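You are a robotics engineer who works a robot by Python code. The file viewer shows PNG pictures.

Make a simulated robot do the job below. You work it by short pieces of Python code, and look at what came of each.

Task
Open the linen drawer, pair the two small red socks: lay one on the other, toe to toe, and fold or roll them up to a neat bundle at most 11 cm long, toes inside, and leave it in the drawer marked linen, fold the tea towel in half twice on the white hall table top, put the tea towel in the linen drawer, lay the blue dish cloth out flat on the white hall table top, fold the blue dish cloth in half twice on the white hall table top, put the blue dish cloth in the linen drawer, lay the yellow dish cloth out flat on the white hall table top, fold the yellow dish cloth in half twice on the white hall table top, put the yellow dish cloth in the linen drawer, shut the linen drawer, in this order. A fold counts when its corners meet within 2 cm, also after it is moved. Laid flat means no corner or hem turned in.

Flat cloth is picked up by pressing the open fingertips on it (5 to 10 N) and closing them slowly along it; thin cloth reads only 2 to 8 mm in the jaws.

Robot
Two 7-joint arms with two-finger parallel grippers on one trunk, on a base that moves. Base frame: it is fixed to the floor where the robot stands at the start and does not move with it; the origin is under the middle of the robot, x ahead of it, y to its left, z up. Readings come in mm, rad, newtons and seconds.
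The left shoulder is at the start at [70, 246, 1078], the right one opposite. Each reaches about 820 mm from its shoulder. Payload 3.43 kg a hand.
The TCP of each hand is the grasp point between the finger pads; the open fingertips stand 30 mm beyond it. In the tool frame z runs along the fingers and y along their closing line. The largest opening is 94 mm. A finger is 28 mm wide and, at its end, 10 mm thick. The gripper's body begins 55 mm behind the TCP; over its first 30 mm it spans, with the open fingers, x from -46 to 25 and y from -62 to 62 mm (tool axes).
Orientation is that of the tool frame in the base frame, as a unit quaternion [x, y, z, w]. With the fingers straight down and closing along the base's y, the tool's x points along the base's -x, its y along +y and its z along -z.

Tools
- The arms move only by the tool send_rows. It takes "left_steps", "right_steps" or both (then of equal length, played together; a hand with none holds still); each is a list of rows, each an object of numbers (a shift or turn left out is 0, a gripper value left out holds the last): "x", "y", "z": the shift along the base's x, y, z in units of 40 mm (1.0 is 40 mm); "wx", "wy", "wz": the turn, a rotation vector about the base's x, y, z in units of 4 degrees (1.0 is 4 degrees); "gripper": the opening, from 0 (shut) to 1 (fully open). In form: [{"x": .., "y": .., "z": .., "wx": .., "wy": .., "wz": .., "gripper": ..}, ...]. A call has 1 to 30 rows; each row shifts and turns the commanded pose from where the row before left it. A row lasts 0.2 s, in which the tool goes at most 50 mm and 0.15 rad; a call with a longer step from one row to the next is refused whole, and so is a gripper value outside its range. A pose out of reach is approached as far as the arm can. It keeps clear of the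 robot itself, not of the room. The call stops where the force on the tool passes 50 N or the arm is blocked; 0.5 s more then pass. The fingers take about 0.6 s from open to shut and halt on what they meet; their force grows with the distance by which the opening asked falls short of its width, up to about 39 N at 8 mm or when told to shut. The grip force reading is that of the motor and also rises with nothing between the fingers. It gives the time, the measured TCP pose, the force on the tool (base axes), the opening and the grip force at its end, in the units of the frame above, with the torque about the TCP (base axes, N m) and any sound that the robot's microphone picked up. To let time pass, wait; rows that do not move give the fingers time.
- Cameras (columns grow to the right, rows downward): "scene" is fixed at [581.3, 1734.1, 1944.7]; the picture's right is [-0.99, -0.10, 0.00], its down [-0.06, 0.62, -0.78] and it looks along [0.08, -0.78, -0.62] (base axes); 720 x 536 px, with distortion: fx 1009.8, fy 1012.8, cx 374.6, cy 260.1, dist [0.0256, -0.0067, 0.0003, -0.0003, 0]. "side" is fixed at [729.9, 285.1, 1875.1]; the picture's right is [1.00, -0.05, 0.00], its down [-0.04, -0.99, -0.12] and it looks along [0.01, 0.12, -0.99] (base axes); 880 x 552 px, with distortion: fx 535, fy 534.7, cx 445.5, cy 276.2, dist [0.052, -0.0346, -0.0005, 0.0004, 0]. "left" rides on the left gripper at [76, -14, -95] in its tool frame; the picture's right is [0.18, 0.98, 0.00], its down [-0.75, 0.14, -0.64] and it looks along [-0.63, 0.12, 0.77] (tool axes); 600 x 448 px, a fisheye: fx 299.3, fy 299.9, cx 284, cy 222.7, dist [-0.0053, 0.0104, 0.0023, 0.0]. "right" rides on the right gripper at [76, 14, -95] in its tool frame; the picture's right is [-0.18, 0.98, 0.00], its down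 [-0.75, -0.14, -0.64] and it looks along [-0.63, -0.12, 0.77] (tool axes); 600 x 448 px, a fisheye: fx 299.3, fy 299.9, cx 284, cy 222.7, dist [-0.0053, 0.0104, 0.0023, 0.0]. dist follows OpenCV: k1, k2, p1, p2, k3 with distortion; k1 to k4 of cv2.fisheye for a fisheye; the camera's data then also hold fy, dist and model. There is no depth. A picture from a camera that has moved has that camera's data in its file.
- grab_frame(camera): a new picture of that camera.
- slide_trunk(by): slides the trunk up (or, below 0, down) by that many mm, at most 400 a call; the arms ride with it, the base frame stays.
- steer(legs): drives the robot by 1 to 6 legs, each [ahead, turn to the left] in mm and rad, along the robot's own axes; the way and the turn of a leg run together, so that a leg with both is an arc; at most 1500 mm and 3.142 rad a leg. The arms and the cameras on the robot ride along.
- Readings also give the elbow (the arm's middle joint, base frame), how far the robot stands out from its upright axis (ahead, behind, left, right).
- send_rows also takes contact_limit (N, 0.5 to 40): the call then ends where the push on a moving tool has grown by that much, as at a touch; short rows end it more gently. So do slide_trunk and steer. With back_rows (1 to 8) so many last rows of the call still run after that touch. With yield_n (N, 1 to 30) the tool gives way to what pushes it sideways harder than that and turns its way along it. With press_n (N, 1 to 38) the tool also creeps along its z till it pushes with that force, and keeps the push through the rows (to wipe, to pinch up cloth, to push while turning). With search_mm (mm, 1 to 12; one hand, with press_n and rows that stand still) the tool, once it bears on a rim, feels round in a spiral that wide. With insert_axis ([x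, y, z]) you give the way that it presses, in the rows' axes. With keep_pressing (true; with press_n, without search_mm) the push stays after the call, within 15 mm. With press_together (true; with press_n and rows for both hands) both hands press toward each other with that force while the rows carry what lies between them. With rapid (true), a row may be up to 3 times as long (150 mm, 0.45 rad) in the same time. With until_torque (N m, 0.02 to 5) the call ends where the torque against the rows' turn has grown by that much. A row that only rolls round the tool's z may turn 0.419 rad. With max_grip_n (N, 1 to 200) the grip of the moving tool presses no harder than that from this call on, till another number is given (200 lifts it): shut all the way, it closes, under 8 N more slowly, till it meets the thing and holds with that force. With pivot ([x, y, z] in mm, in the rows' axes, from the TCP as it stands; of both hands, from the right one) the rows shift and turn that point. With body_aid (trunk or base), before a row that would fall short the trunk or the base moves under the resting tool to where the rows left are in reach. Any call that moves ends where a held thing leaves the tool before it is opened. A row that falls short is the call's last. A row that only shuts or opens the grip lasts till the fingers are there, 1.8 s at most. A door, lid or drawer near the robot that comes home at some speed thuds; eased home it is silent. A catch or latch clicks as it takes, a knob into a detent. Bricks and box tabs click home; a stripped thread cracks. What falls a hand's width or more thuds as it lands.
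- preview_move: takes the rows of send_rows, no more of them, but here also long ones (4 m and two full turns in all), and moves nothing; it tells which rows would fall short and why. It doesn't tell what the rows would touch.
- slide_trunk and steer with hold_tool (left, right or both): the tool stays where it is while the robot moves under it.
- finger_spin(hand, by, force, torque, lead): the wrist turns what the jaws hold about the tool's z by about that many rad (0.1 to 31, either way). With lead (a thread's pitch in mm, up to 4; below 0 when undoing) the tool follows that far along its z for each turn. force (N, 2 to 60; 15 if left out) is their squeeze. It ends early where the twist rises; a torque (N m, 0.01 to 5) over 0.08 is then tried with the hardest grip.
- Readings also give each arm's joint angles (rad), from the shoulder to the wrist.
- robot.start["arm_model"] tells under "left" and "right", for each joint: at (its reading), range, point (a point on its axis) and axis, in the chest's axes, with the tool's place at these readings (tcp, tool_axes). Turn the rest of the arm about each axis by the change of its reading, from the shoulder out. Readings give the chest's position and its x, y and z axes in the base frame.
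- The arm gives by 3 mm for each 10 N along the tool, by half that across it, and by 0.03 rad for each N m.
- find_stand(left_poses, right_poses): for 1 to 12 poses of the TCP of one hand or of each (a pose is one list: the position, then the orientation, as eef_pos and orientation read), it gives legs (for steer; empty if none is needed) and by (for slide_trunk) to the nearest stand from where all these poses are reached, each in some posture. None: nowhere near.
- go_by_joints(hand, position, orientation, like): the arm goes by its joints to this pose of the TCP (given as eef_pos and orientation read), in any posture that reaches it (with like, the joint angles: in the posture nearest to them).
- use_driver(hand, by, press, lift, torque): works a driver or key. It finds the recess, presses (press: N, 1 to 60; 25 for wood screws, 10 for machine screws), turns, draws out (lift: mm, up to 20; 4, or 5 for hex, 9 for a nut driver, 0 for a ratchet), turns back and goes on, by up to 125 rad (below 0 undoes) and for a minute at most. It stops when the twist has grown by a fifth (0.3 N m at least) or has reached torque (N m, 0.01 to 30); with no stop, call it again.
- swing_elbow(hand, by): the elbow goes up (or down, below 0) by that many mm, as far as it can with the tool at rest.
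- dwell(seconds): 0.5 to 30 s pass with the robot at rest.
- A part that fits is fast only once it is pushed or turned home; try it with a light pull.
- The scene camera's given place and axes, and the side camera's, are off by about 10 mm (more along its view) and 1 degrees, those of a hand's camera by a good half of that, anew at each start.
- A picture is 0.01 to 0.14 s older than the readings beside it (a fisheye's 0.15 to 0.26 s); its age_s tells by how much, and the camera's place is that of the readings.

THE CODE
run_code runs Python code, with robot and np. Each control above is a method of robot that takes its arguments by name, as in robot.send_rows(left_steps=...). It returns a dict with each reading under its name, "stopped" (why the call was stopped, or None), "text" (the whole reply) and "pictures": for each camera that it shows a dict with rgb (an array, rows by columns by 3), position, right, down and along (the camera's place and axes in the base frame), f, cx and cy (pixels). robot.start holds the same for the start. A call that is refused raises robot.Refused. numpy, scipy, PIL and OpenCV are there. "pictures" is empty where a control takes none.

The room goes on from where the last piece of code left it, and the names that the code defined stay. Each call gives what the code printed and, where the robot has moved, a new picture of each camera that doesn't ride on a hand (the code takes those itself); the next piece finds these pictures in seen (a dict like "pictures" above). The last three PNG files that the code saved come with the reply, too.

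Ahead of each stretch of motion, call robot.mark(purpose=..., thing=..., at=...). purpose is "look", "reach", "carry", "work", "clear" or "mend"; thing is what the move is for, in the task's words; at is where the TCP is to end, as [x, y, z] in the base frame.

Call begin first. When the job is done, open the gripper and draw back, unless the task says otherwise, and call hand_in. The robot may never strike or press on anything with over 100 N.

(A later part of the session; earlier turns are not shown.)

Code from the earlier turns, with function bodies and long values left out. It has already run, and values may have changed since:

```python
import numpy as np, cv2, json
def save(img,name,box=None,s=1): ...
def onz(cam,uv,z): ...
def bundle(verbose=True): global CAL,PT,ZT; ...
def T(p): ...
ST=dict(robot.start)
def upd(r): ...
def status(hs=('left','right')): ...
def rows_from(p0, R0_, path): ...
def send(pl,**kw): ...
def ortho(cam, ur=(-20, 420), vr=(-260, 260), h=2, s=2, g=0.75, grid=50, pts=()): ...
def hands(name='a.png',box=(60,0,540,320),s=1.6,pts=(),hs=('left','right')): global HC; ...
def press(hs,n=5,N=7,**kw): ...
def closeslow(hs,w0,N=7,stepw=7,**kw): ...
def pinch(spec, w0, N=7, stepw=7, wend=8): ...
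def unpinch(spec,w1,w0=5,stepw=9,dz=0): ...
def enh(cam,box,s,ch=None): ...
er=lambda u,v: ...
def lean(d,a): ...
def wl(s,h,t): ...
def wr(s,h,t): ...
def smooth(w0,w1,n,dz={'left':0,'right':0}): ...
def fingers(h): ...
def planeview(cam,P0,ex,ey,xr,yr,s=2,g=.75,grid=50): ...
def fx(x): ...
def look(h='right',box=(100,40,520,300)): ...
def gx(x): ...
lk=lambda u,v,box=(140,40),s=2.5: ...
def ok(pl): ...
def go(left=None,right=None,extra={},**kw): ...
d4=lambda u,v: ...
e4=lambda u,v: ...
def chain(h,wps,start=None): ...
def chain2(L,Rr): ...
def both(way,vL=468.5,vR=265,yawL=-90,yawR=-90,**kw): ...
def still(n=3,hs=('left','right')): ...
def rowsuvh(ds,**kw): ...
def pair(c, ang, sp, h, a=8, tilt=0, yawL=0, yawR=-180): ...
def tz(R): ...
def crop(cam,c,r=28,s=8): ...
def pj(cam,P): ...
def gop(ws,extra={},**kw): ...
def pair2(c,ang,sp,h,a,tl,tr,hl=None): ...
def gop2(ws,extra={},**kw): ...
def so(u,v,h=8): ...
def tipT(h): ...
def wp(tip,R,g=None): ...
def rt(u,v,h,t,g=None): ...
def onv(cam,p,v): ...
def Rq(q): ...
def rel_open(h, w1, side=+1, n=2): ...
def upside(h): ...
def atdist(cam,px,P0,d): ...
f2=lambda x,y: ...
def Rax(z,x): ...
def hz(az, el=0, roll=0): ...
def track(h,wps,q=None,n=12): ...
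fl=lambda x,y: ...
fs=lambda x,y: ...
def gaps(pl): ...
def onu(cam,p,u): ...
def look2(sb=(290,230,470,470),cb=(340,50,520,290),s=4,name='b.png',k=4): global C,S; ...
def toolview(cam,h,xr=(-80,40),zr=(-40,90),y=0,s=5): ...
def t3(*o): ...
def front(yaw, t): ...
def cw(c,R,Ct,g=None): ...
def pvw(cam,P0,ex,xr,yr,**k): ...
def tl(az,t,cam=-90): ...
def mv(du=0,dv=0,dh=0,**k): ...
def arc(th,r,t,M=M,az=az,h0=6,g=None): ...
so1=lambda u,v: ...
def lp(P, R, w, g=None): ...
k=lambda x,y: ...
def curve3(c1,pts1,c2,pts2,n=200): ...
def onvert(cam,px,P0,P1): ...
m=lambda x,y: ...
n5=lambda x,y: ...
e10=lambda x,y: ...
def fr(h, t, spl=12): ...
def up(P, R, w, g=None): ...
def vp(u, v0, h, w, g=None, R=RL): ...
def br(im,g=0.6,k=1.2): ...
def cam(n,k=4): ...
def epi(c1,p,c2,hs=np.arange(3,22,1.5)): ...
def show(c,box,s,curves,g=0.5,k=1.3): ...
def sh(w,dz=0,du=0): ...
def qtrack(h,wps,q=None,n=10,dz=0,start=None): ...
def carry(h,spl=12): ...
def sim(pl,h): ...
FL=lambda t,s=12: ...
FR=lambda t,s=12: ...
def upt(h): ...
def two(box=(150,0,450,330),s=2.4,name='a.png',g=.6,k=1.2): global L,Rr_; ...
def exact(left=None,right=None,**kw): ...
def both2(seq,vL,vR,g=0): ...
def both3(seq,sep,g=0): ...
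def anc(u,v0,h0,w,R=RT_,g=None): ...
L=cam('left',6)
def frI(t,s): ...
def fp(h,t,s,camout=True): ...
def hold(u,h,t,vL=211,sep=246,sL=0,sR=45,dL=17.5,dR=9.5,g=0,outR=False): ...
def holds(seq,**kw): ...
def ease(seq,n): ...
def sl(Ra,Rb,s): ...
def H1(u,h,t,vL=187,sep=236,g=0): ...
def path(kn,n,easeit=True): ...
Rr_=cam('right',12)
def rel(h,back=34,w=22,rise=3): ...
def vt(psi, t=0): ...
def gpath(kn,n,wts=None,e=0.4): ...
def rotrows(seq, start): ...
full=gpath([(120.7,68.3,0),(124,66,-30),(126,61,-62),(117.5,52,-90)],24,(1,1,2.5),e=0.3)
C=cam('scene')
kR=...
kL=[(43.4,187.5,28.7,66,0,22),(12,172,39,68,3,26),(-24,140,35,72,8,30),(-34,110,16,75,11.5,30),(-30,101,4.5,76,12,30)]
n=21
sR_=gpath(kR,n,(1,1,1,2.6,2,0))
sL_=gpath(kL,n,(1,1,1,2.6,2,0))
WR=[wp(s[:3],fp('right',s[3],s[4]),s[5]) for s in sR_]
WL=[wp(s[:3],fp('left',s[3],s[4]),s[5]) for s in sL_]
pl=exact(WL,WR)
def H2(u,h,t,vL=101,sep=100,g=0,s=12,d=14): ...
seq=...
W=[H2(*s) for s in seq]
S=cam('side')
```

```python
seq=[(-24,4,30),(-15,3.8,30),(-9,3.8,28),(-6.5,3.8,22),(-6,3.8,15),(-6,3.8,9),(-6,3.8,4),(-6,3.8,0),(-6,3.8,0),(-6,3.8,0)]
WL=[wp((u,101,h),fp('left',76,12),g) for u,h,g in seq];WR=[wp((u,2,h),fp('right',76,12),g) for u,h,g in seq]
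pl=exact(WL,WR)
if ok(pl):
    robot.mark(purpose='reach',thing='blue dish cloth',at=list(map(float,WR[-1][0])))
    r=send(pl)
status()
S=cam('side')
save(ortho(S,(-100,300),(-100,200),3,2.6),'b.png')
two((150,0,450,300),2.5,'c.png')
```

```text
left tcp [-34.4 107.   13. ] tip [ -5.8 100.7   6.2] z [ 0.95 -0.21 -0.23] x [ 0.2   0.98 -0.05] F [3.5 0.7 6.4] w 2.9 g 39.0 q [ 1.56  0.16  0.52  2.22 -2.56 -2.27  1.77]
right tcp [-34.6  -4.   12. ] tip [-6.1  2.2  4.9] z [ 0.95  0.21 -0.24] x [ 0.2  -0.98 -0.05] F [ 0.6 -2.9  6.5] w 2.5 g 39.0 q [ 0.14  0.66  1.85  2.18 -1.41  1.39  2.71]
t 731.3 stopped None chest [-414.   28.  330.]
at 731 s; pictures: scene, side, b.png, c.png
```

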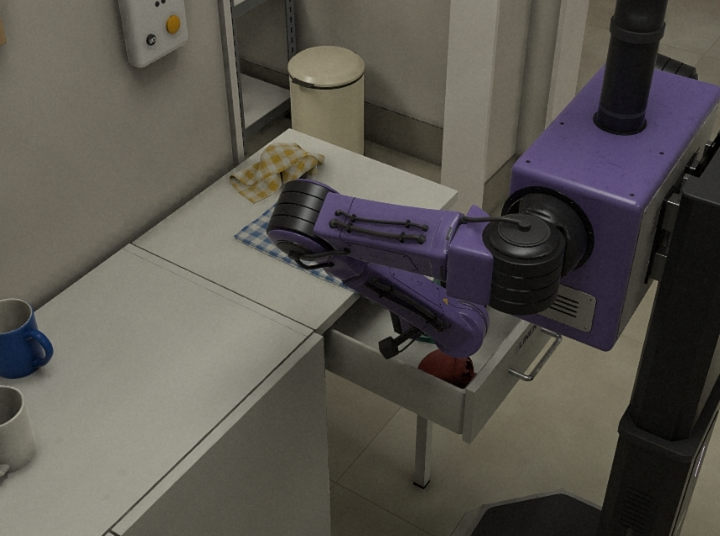

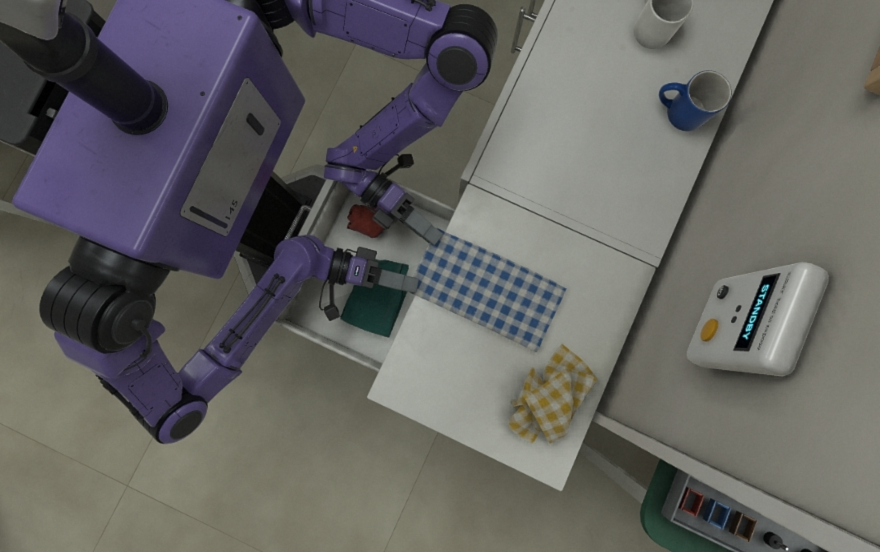

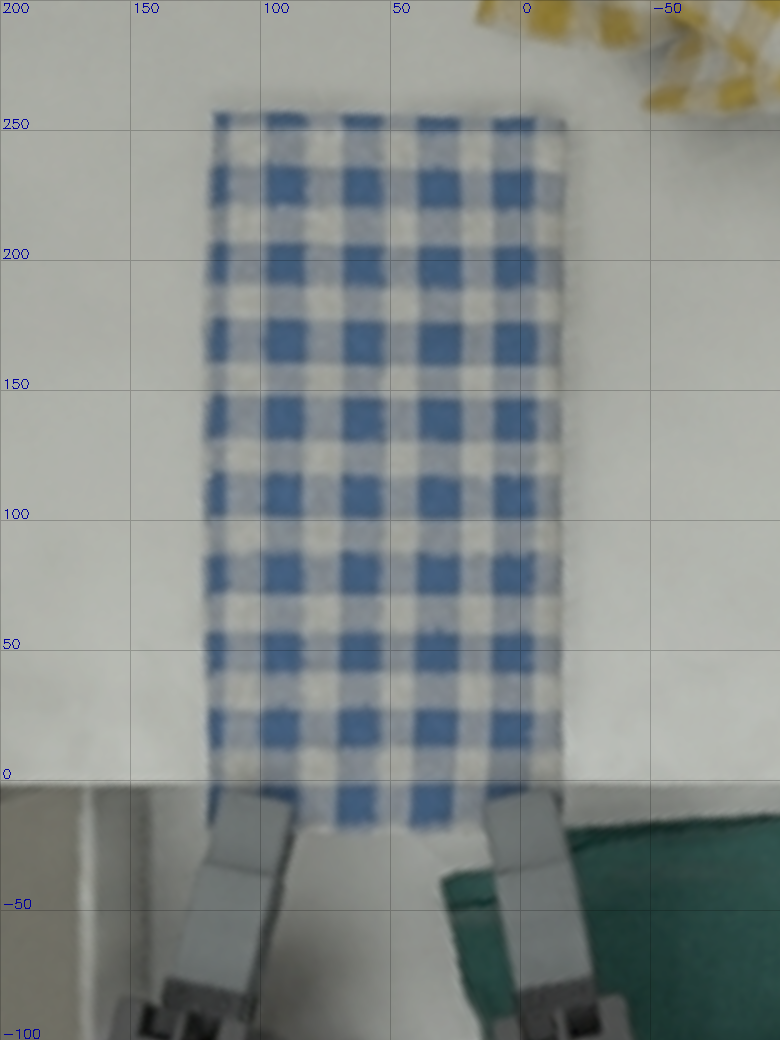

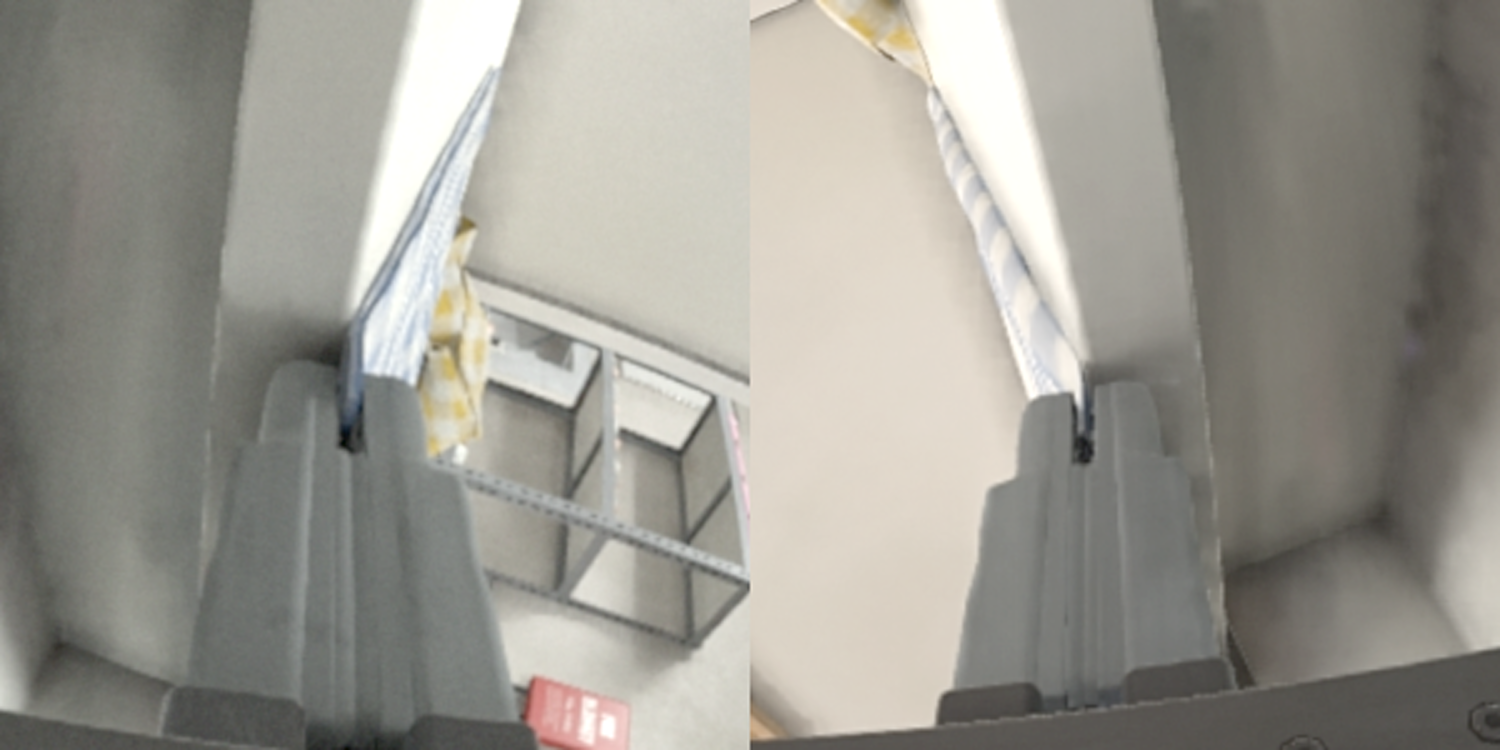

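```python
def exact2(WL,WR,cL,cR):
    pl={}
    if WL is not None: pl['left_steps']=rows_from(cL[0],cL[1],WL)
    if WR is not None: pl['right_steps']=rows_from(cR[0],cR[1],WR)
    return pl
def H2(u,h,t,vL=101,sep=99,g=0,s=12,d=14): return hold(u,h,t,vL=vL,sep=sep,sL=s,sR=s,dL=d,dR=d,g=g,outR=True)
cL,cR=WL[-1],WR[-1]
seq=path([(-19.6,7.2,76),(-18,30,63),(-2,75,43),(10,135,22),(5,200,8),(-30,250,0),(-62,261,0)],27)
W=[H2(*s) for s in seq]
pl=exact2([a for a,b in W],[b for a,b in W],cL,cR)
print(gaps(pl))
if ok(pl):
    robot.mark(purpose='work',thing='blue dish cloth',at=list(map(float,W[-1][0][0])))
    r=send(pl)
status()
S=cam('side');C=cam('scene')
save(C['rgb'],'a.png',box=(250,60,520,400),s=3)
save(S['rgb'],'b.png',box=(280,130,520,380),s=4)
two((150,0,450,300),2.5,'c.png')
```

```text
[93. 93. 93. 93. 93. 93. 93. 93. 93. 93. 93. 93. 93. 93. 93. 93. 93. 93. 93. 93. 93. 93. 93. 93. 93. 93. 93.]
left tcp [-61.9 108.  276.6] tip [-62.  101.6 247.3] z [-0.   -0.21 -0.98] x [-0.01  0.98 -0.21] F [ 0.9 -0.3 -1.6] w 2.5 g 39.1 q [ 2.72  0.58  0.88  2.17 -0.28 -1.24 -0.21]
right tcp [-62.   -3.5 276.6] tip [-62.1   2.6 247.2] z [-0.    0.2  -0.98] x [ 0.   -0.98 -0.2 ] F [ 0.5 -0.1 -0.5] w 2.5 g 39.5 q [1.4  0.55 2.16 2.15 0.82 2.37 2.31]
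t 737.2 stopped None chest [-414.   28.  327.]
at 741 s; pictures: scene, side, a.png, b.png, c.png
```

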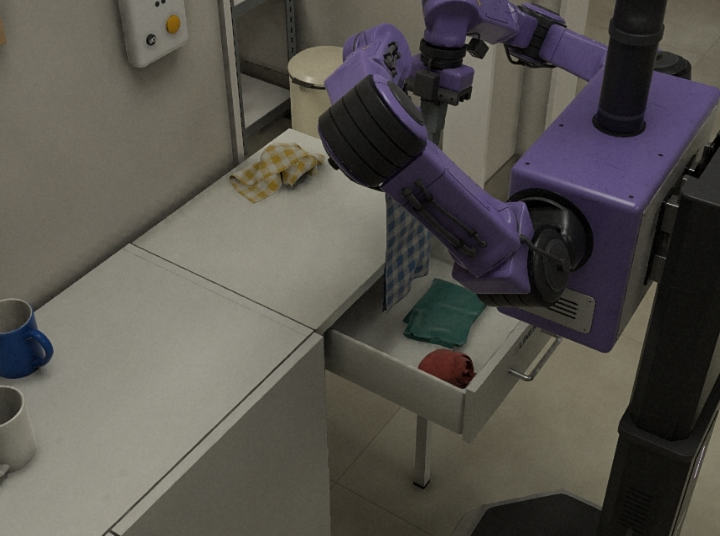

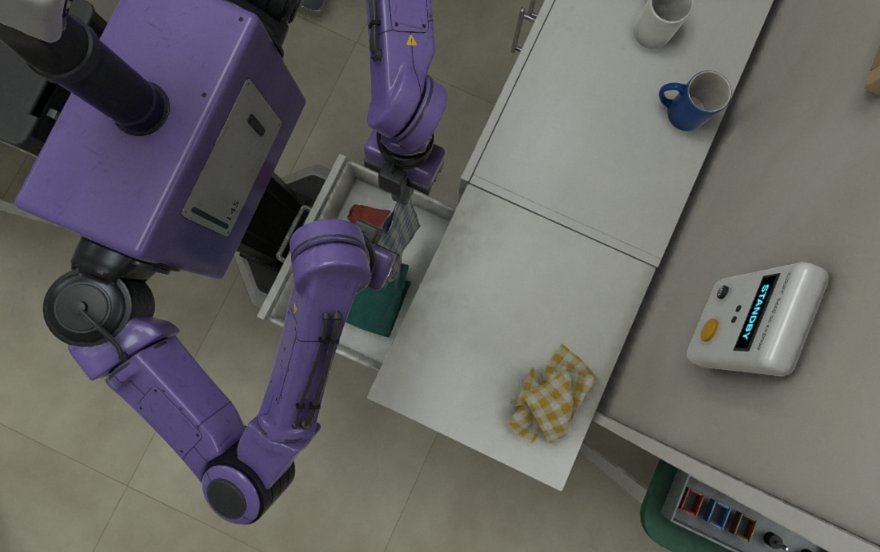

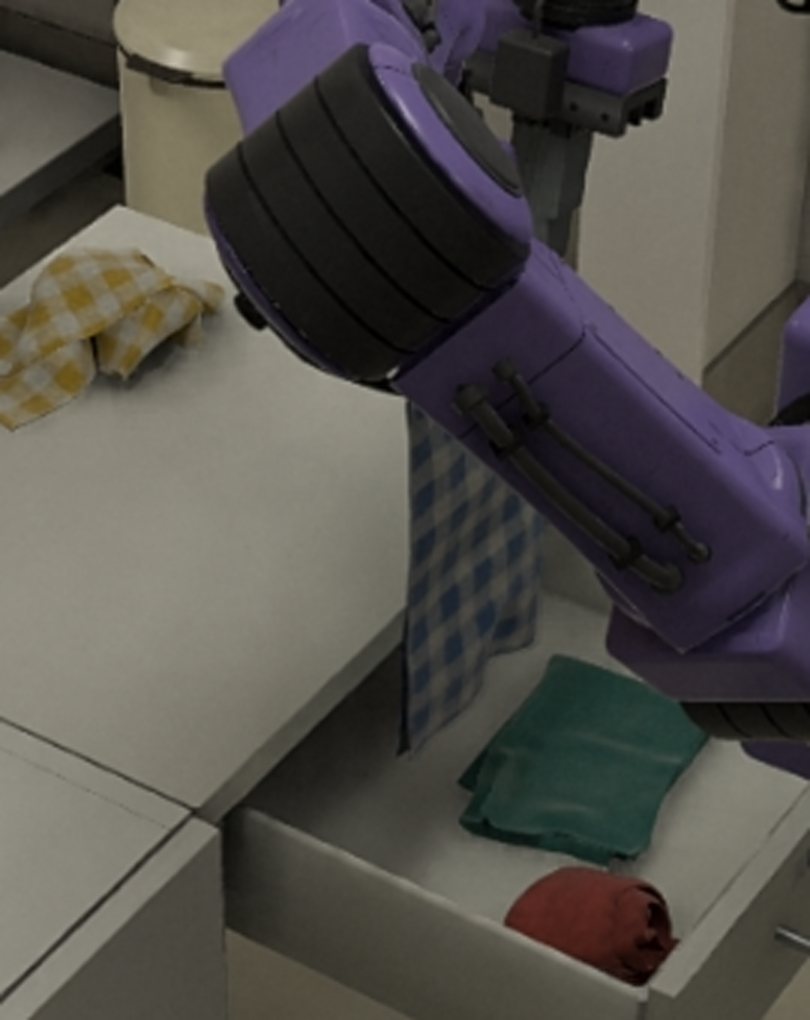

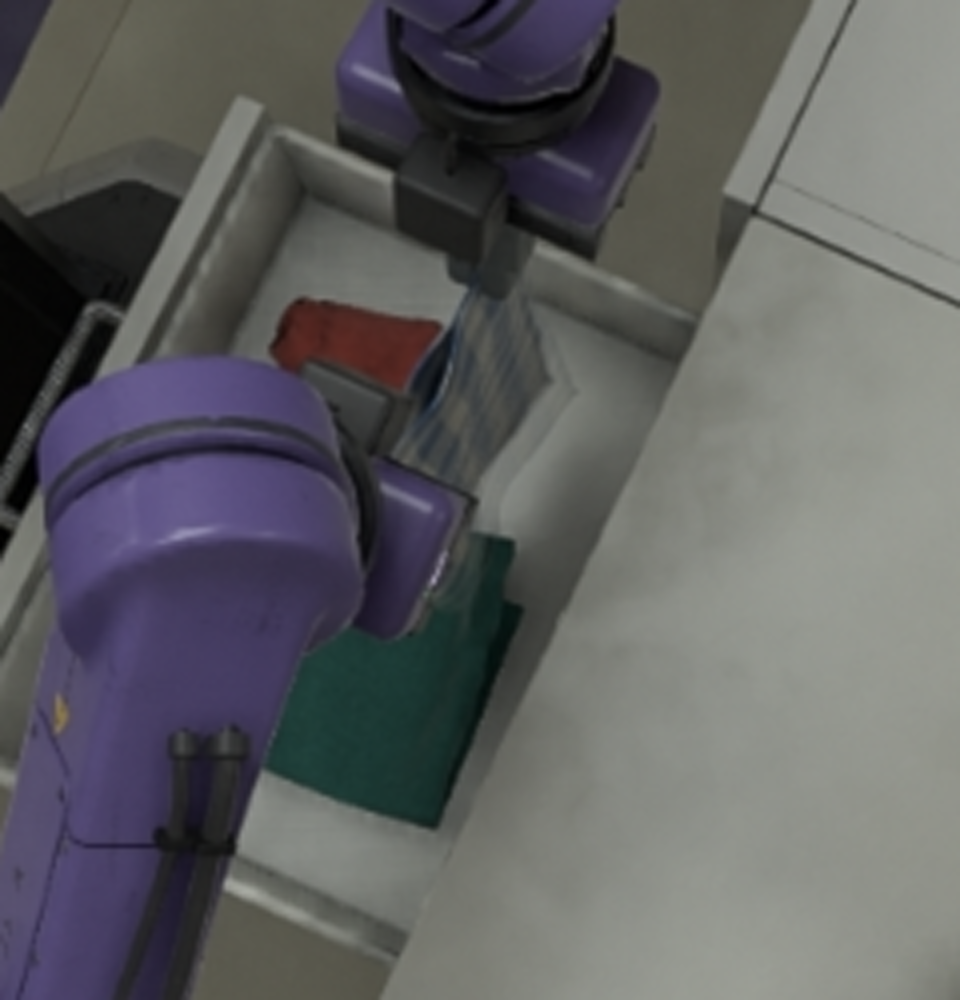

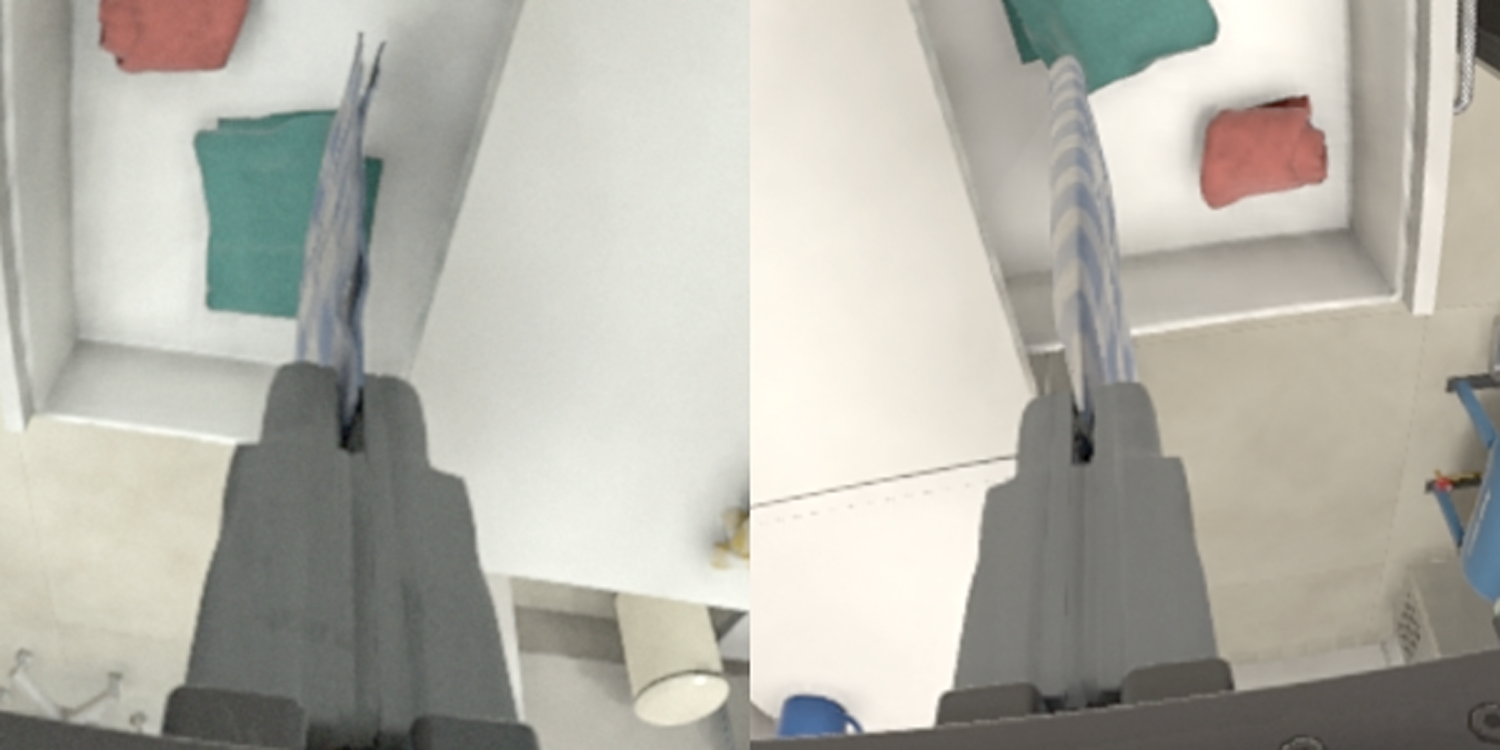

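```python
seq=path([(-62,261,0),(0,255,0),(50,244,0),(100,218,0),(145,182,2),(190,149,5),(230,133,10)],20)
W=[H2(*s) for s in seq]
pl=exact([a for a,b in W],[b for a,b in W])
if ok(pl):
    robot.mark(purpose='work',thing='blue dish cloth',at=list(map(float,W[-1][0][0])))
    r=send(pl)
status()
S=cam('side');C=cam('scene')
save(C['rgb'],'a.png',box=(150,120,450,360),s=3.5)
save(ortho(S,(-60,300),(-100,200),3,2.6),'b.png')
two((0,0,450,330),1.7,'c.png')
```

```text
left tcp [227.5 106.9 147.3] tip [232.4 100.6 118.4] z [ 0.17 -0.21 -0.96] x [ 0.04  0.98 -0.21] F [ 0.3 -0.8 -1.1] w 2.5 g 39.0 q [ 1.98  0.17  0.82  1.1  -0.47 -1.13 -0.71]
right tcp [227.5  -4.6 148. ] tip [232.4   1.7 119. ] z [ 0.17  0.21 -0.96] x [ 0.04 -0.98 -0.21] F [-0.8  0.2  0.2] w 2.5 g 39.0 q [1.34 0.3  1.96 1.15 0.69 1.81 1.8 ]
t 745.2 stopped None chest [-413.   28.  330.]
at 745 s; pictures: scene, side, a.png, b.png, c.png
```

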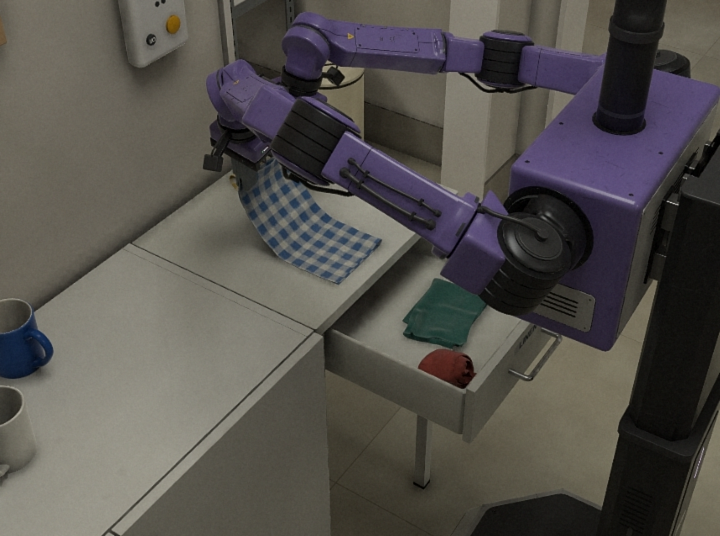

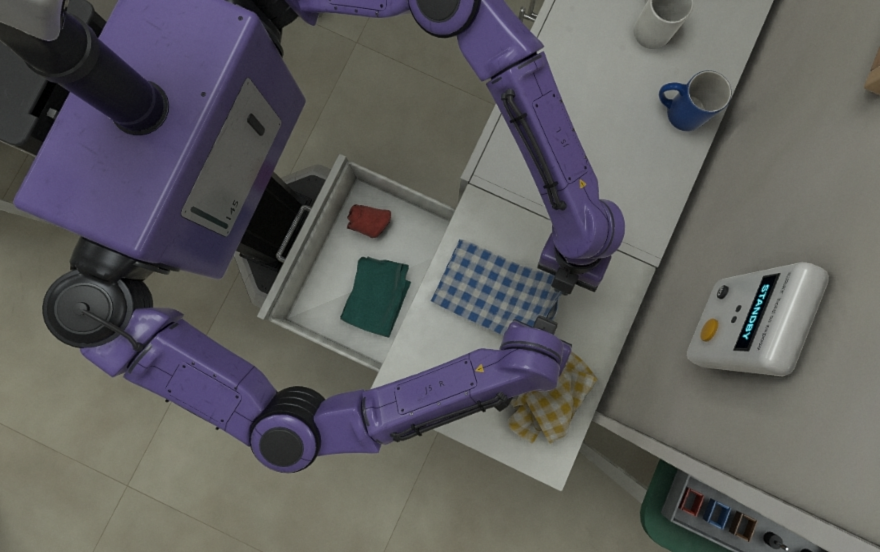

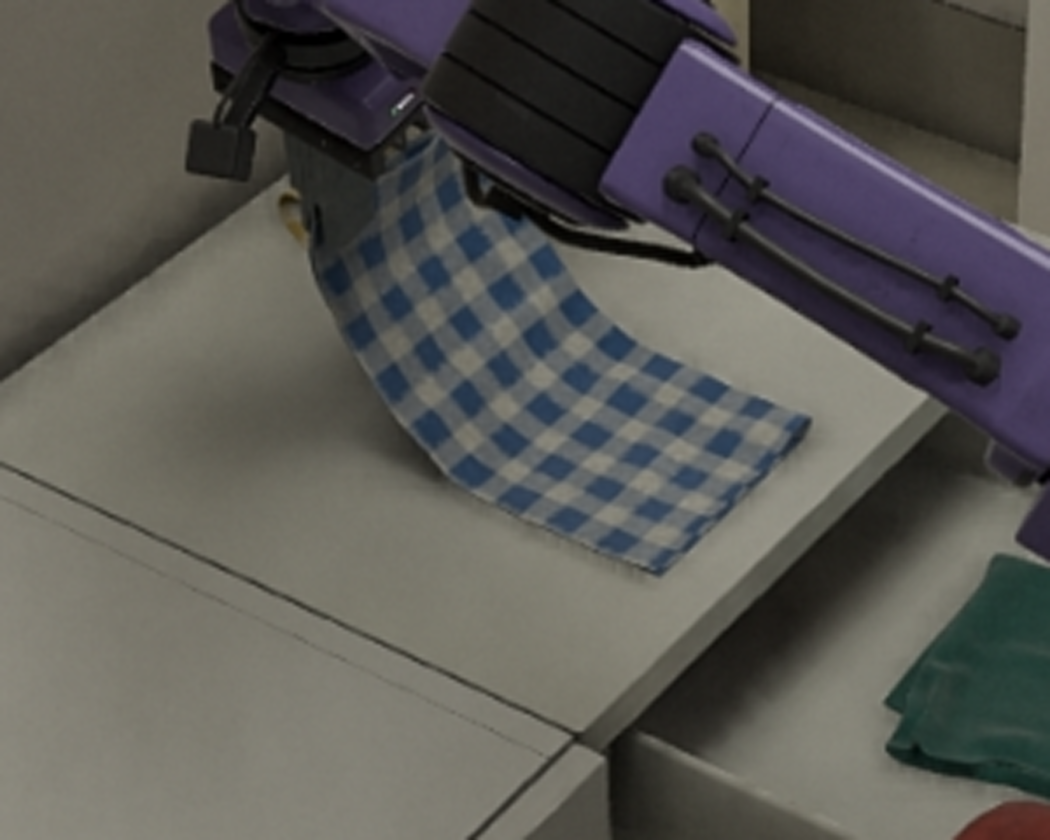

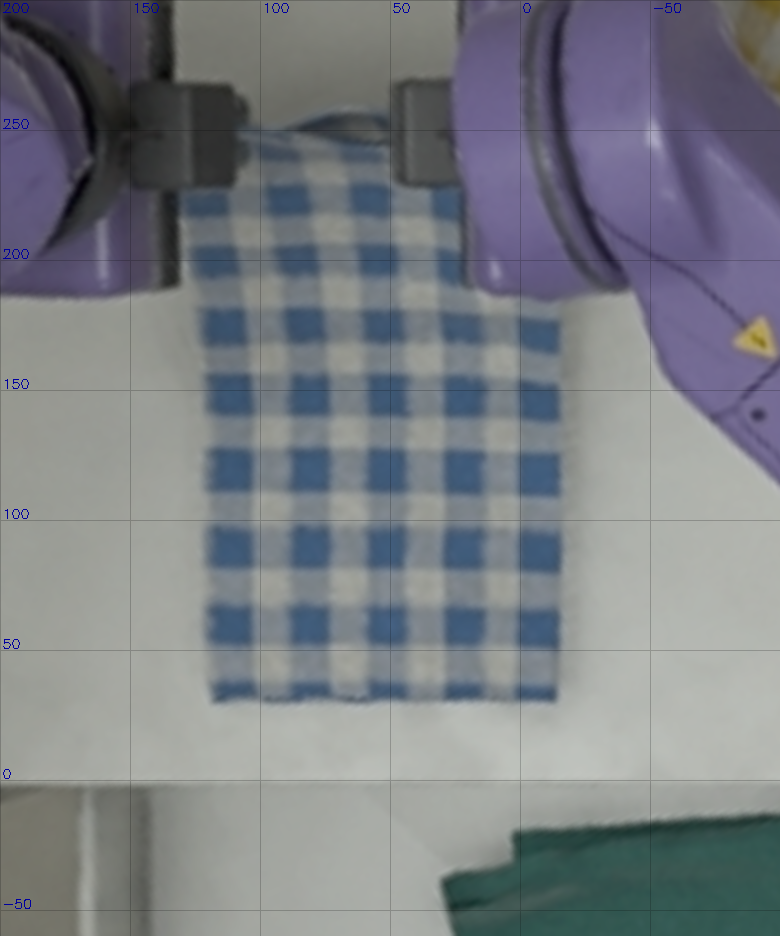

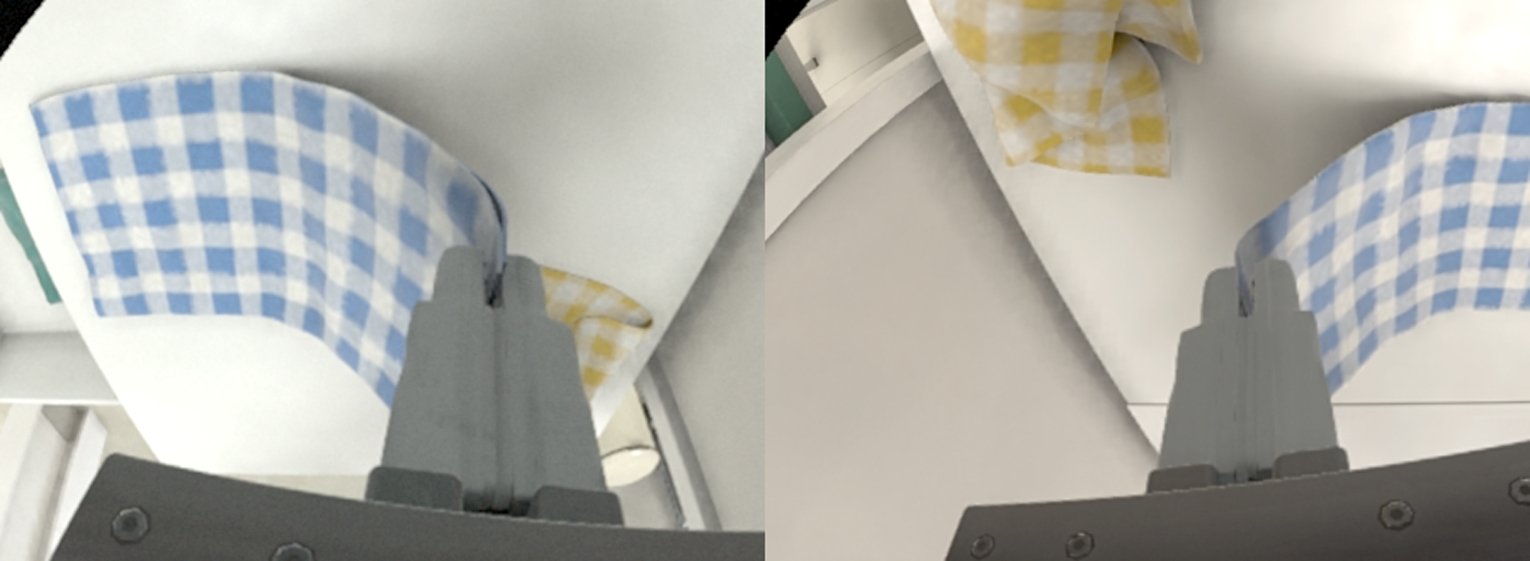

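```python
seq=path([(230,133,10),(193,132,10),(158,130,12),(118,119,22),(84,97,36),(60,66,50)],18)
W=[H2(*s) for s in seq]
pl=exact([a for a,b in W],[b for a,b in W])
if ok(pl):
    robot.mark(purpose='work',thing='blue dish cloth',at=list(map(float,W[-1][0][0])))
    r=send(pl)
status()
S=cam('side');C=cam('scene')
save(C['rgb'],'a.png',box=(150,120,450,360),s=3.5)
save(ortho(S,(-60,240),(-100,200),3,3),'b.png')
two((100,0,500,330),1.9,'c.png')
```

```text
left tcp [ 47.9 106.4  76.1] tip [ 70.5 100.3  57.3] z [ 0.75 -0.2  -0.62] x [ 0.16  0.98 -0.13] F [ 1.8  0.  -0.9] w 2.5 g 38.9 q [ 2.41 -0.2   0.42  2.28  0.03  0.94 -1.86]
right tcp [48.2 -4.7 76.2] tip [70.8  1.6 57.4] z [ 0.75  0.21 -0.62] x [ 0.16 -0.98 -0.14] F [ 0.4 -1.2  2.3] w 2.5 g 39.1 q [ 0.94  0.72  1.69  2.26 -0.34  1.62  2.59]
t 750.4 stopped None chest [-413.   28.  329.]
at 750 s; pictures: scene, side, a.png, b.png, c.png
```

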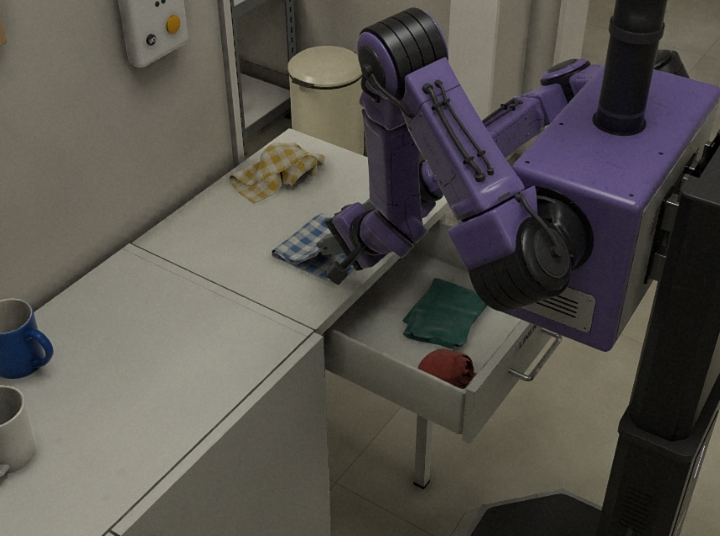

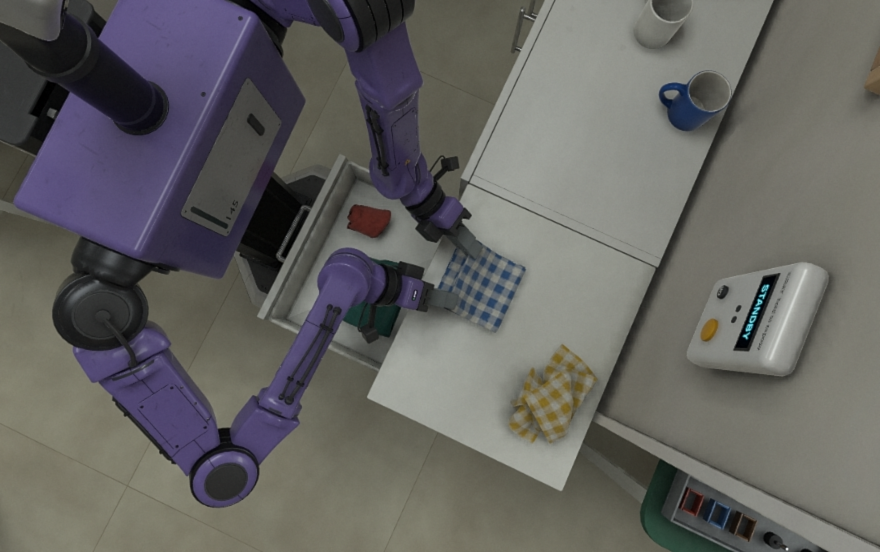

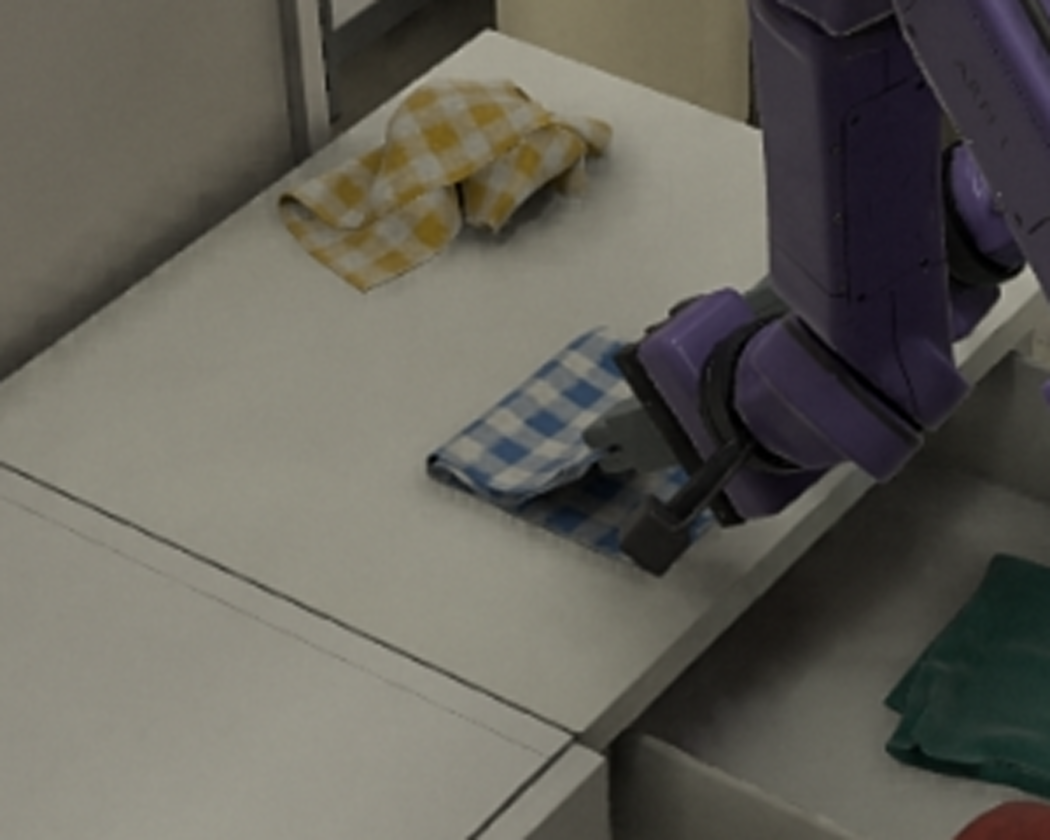

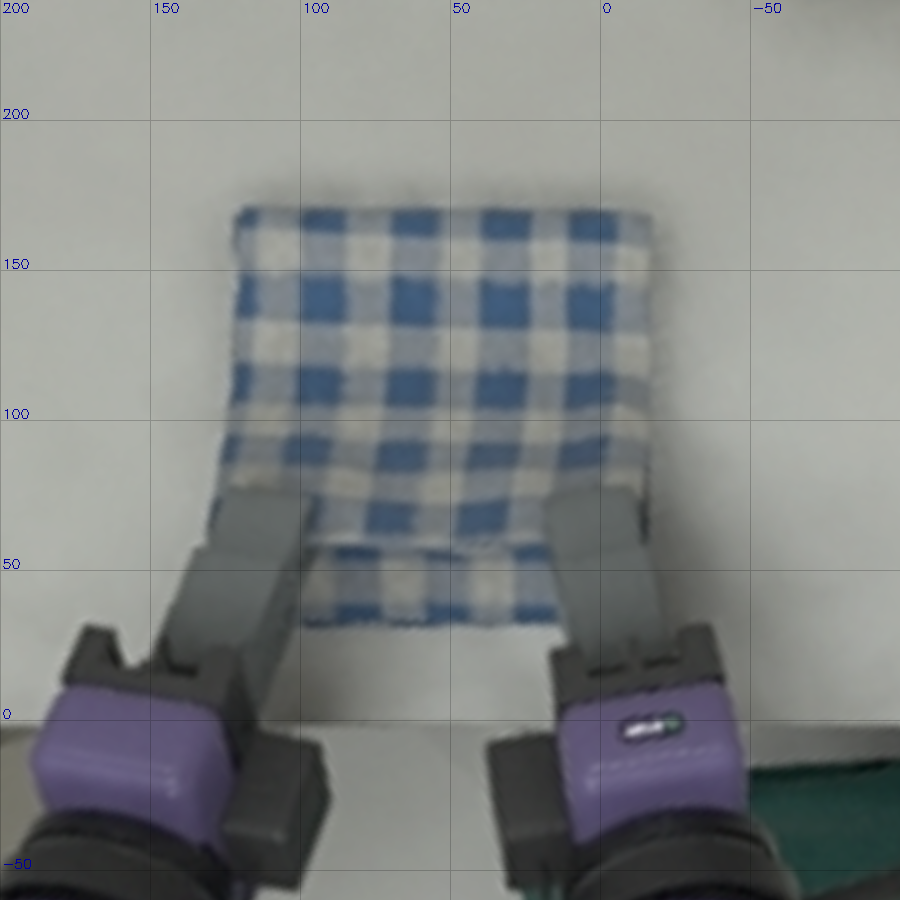

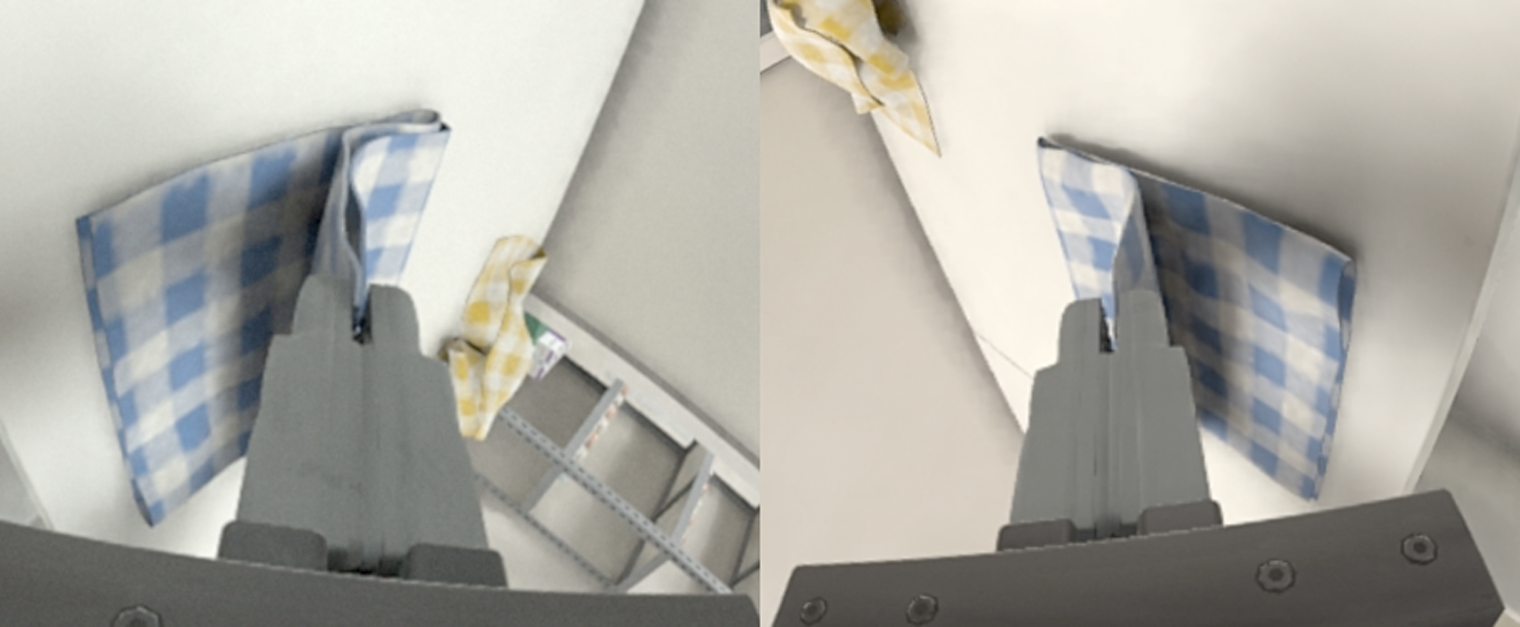

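```python
print(T(np.array(onz(L,(100+77/1.9,217/1.9),ZT+4))).round(1), T(np.array(onz(Rr_,(100+(1354-760)/1.9,262/1.9),ZT+6))).round(1))
seq=path([(60,66,50),(45,43,60),(36.5,25,66)],7)
W=[H2(*s) for s in seq]
pl=exact([a for a,b in W],[b for a,b in W])
if ok(pl):
    robot.mark(purpose='work',thing='blue dish cloth',at=list(map(float,W[-1][0][0])))
    r=send(pl)
status()
S=cam('side');C=cam('scene')
save(C['rgb'],'a.png',box=(230,180,430,340),s=5)
save(ortho(S,(-60,240),(-100,200),3,3),'b.png')
two((150,50,450,300),2.5,'c.png')
```

```text
[ 32.6 119.4   4. ] [ 32.  -11.7   6. ]
left tcp [ 23.1 107.5  31.3] tip [ 49.9 101.2  19.3] z [ 0.89 -0.21 -0.4 ] x [ 0.19  0.98 -0.08] F [2.  0.9 0.1] w 2.5 g 39.0 q [ 2.07 -0.3   0.36  2.23 -0.27  1.64 -2.12]
right tcp [22.3 -3.7 30.9] tip [49.1  2.8 18.9] z [ 0.89  0.21 -0.4 ] x [ 0.2  -0.98 -0.08] F [ 0.6 -2.7  3.3] w 2.5 g 38.5 q [ 0.79  0.71  1.5   2.2  -0.9   1.6   2.77]
t 752.3 stopped None chest [-413.   28.  330.]
at 752 s; pictures: scene, side, a.png, b.png, c.png
```

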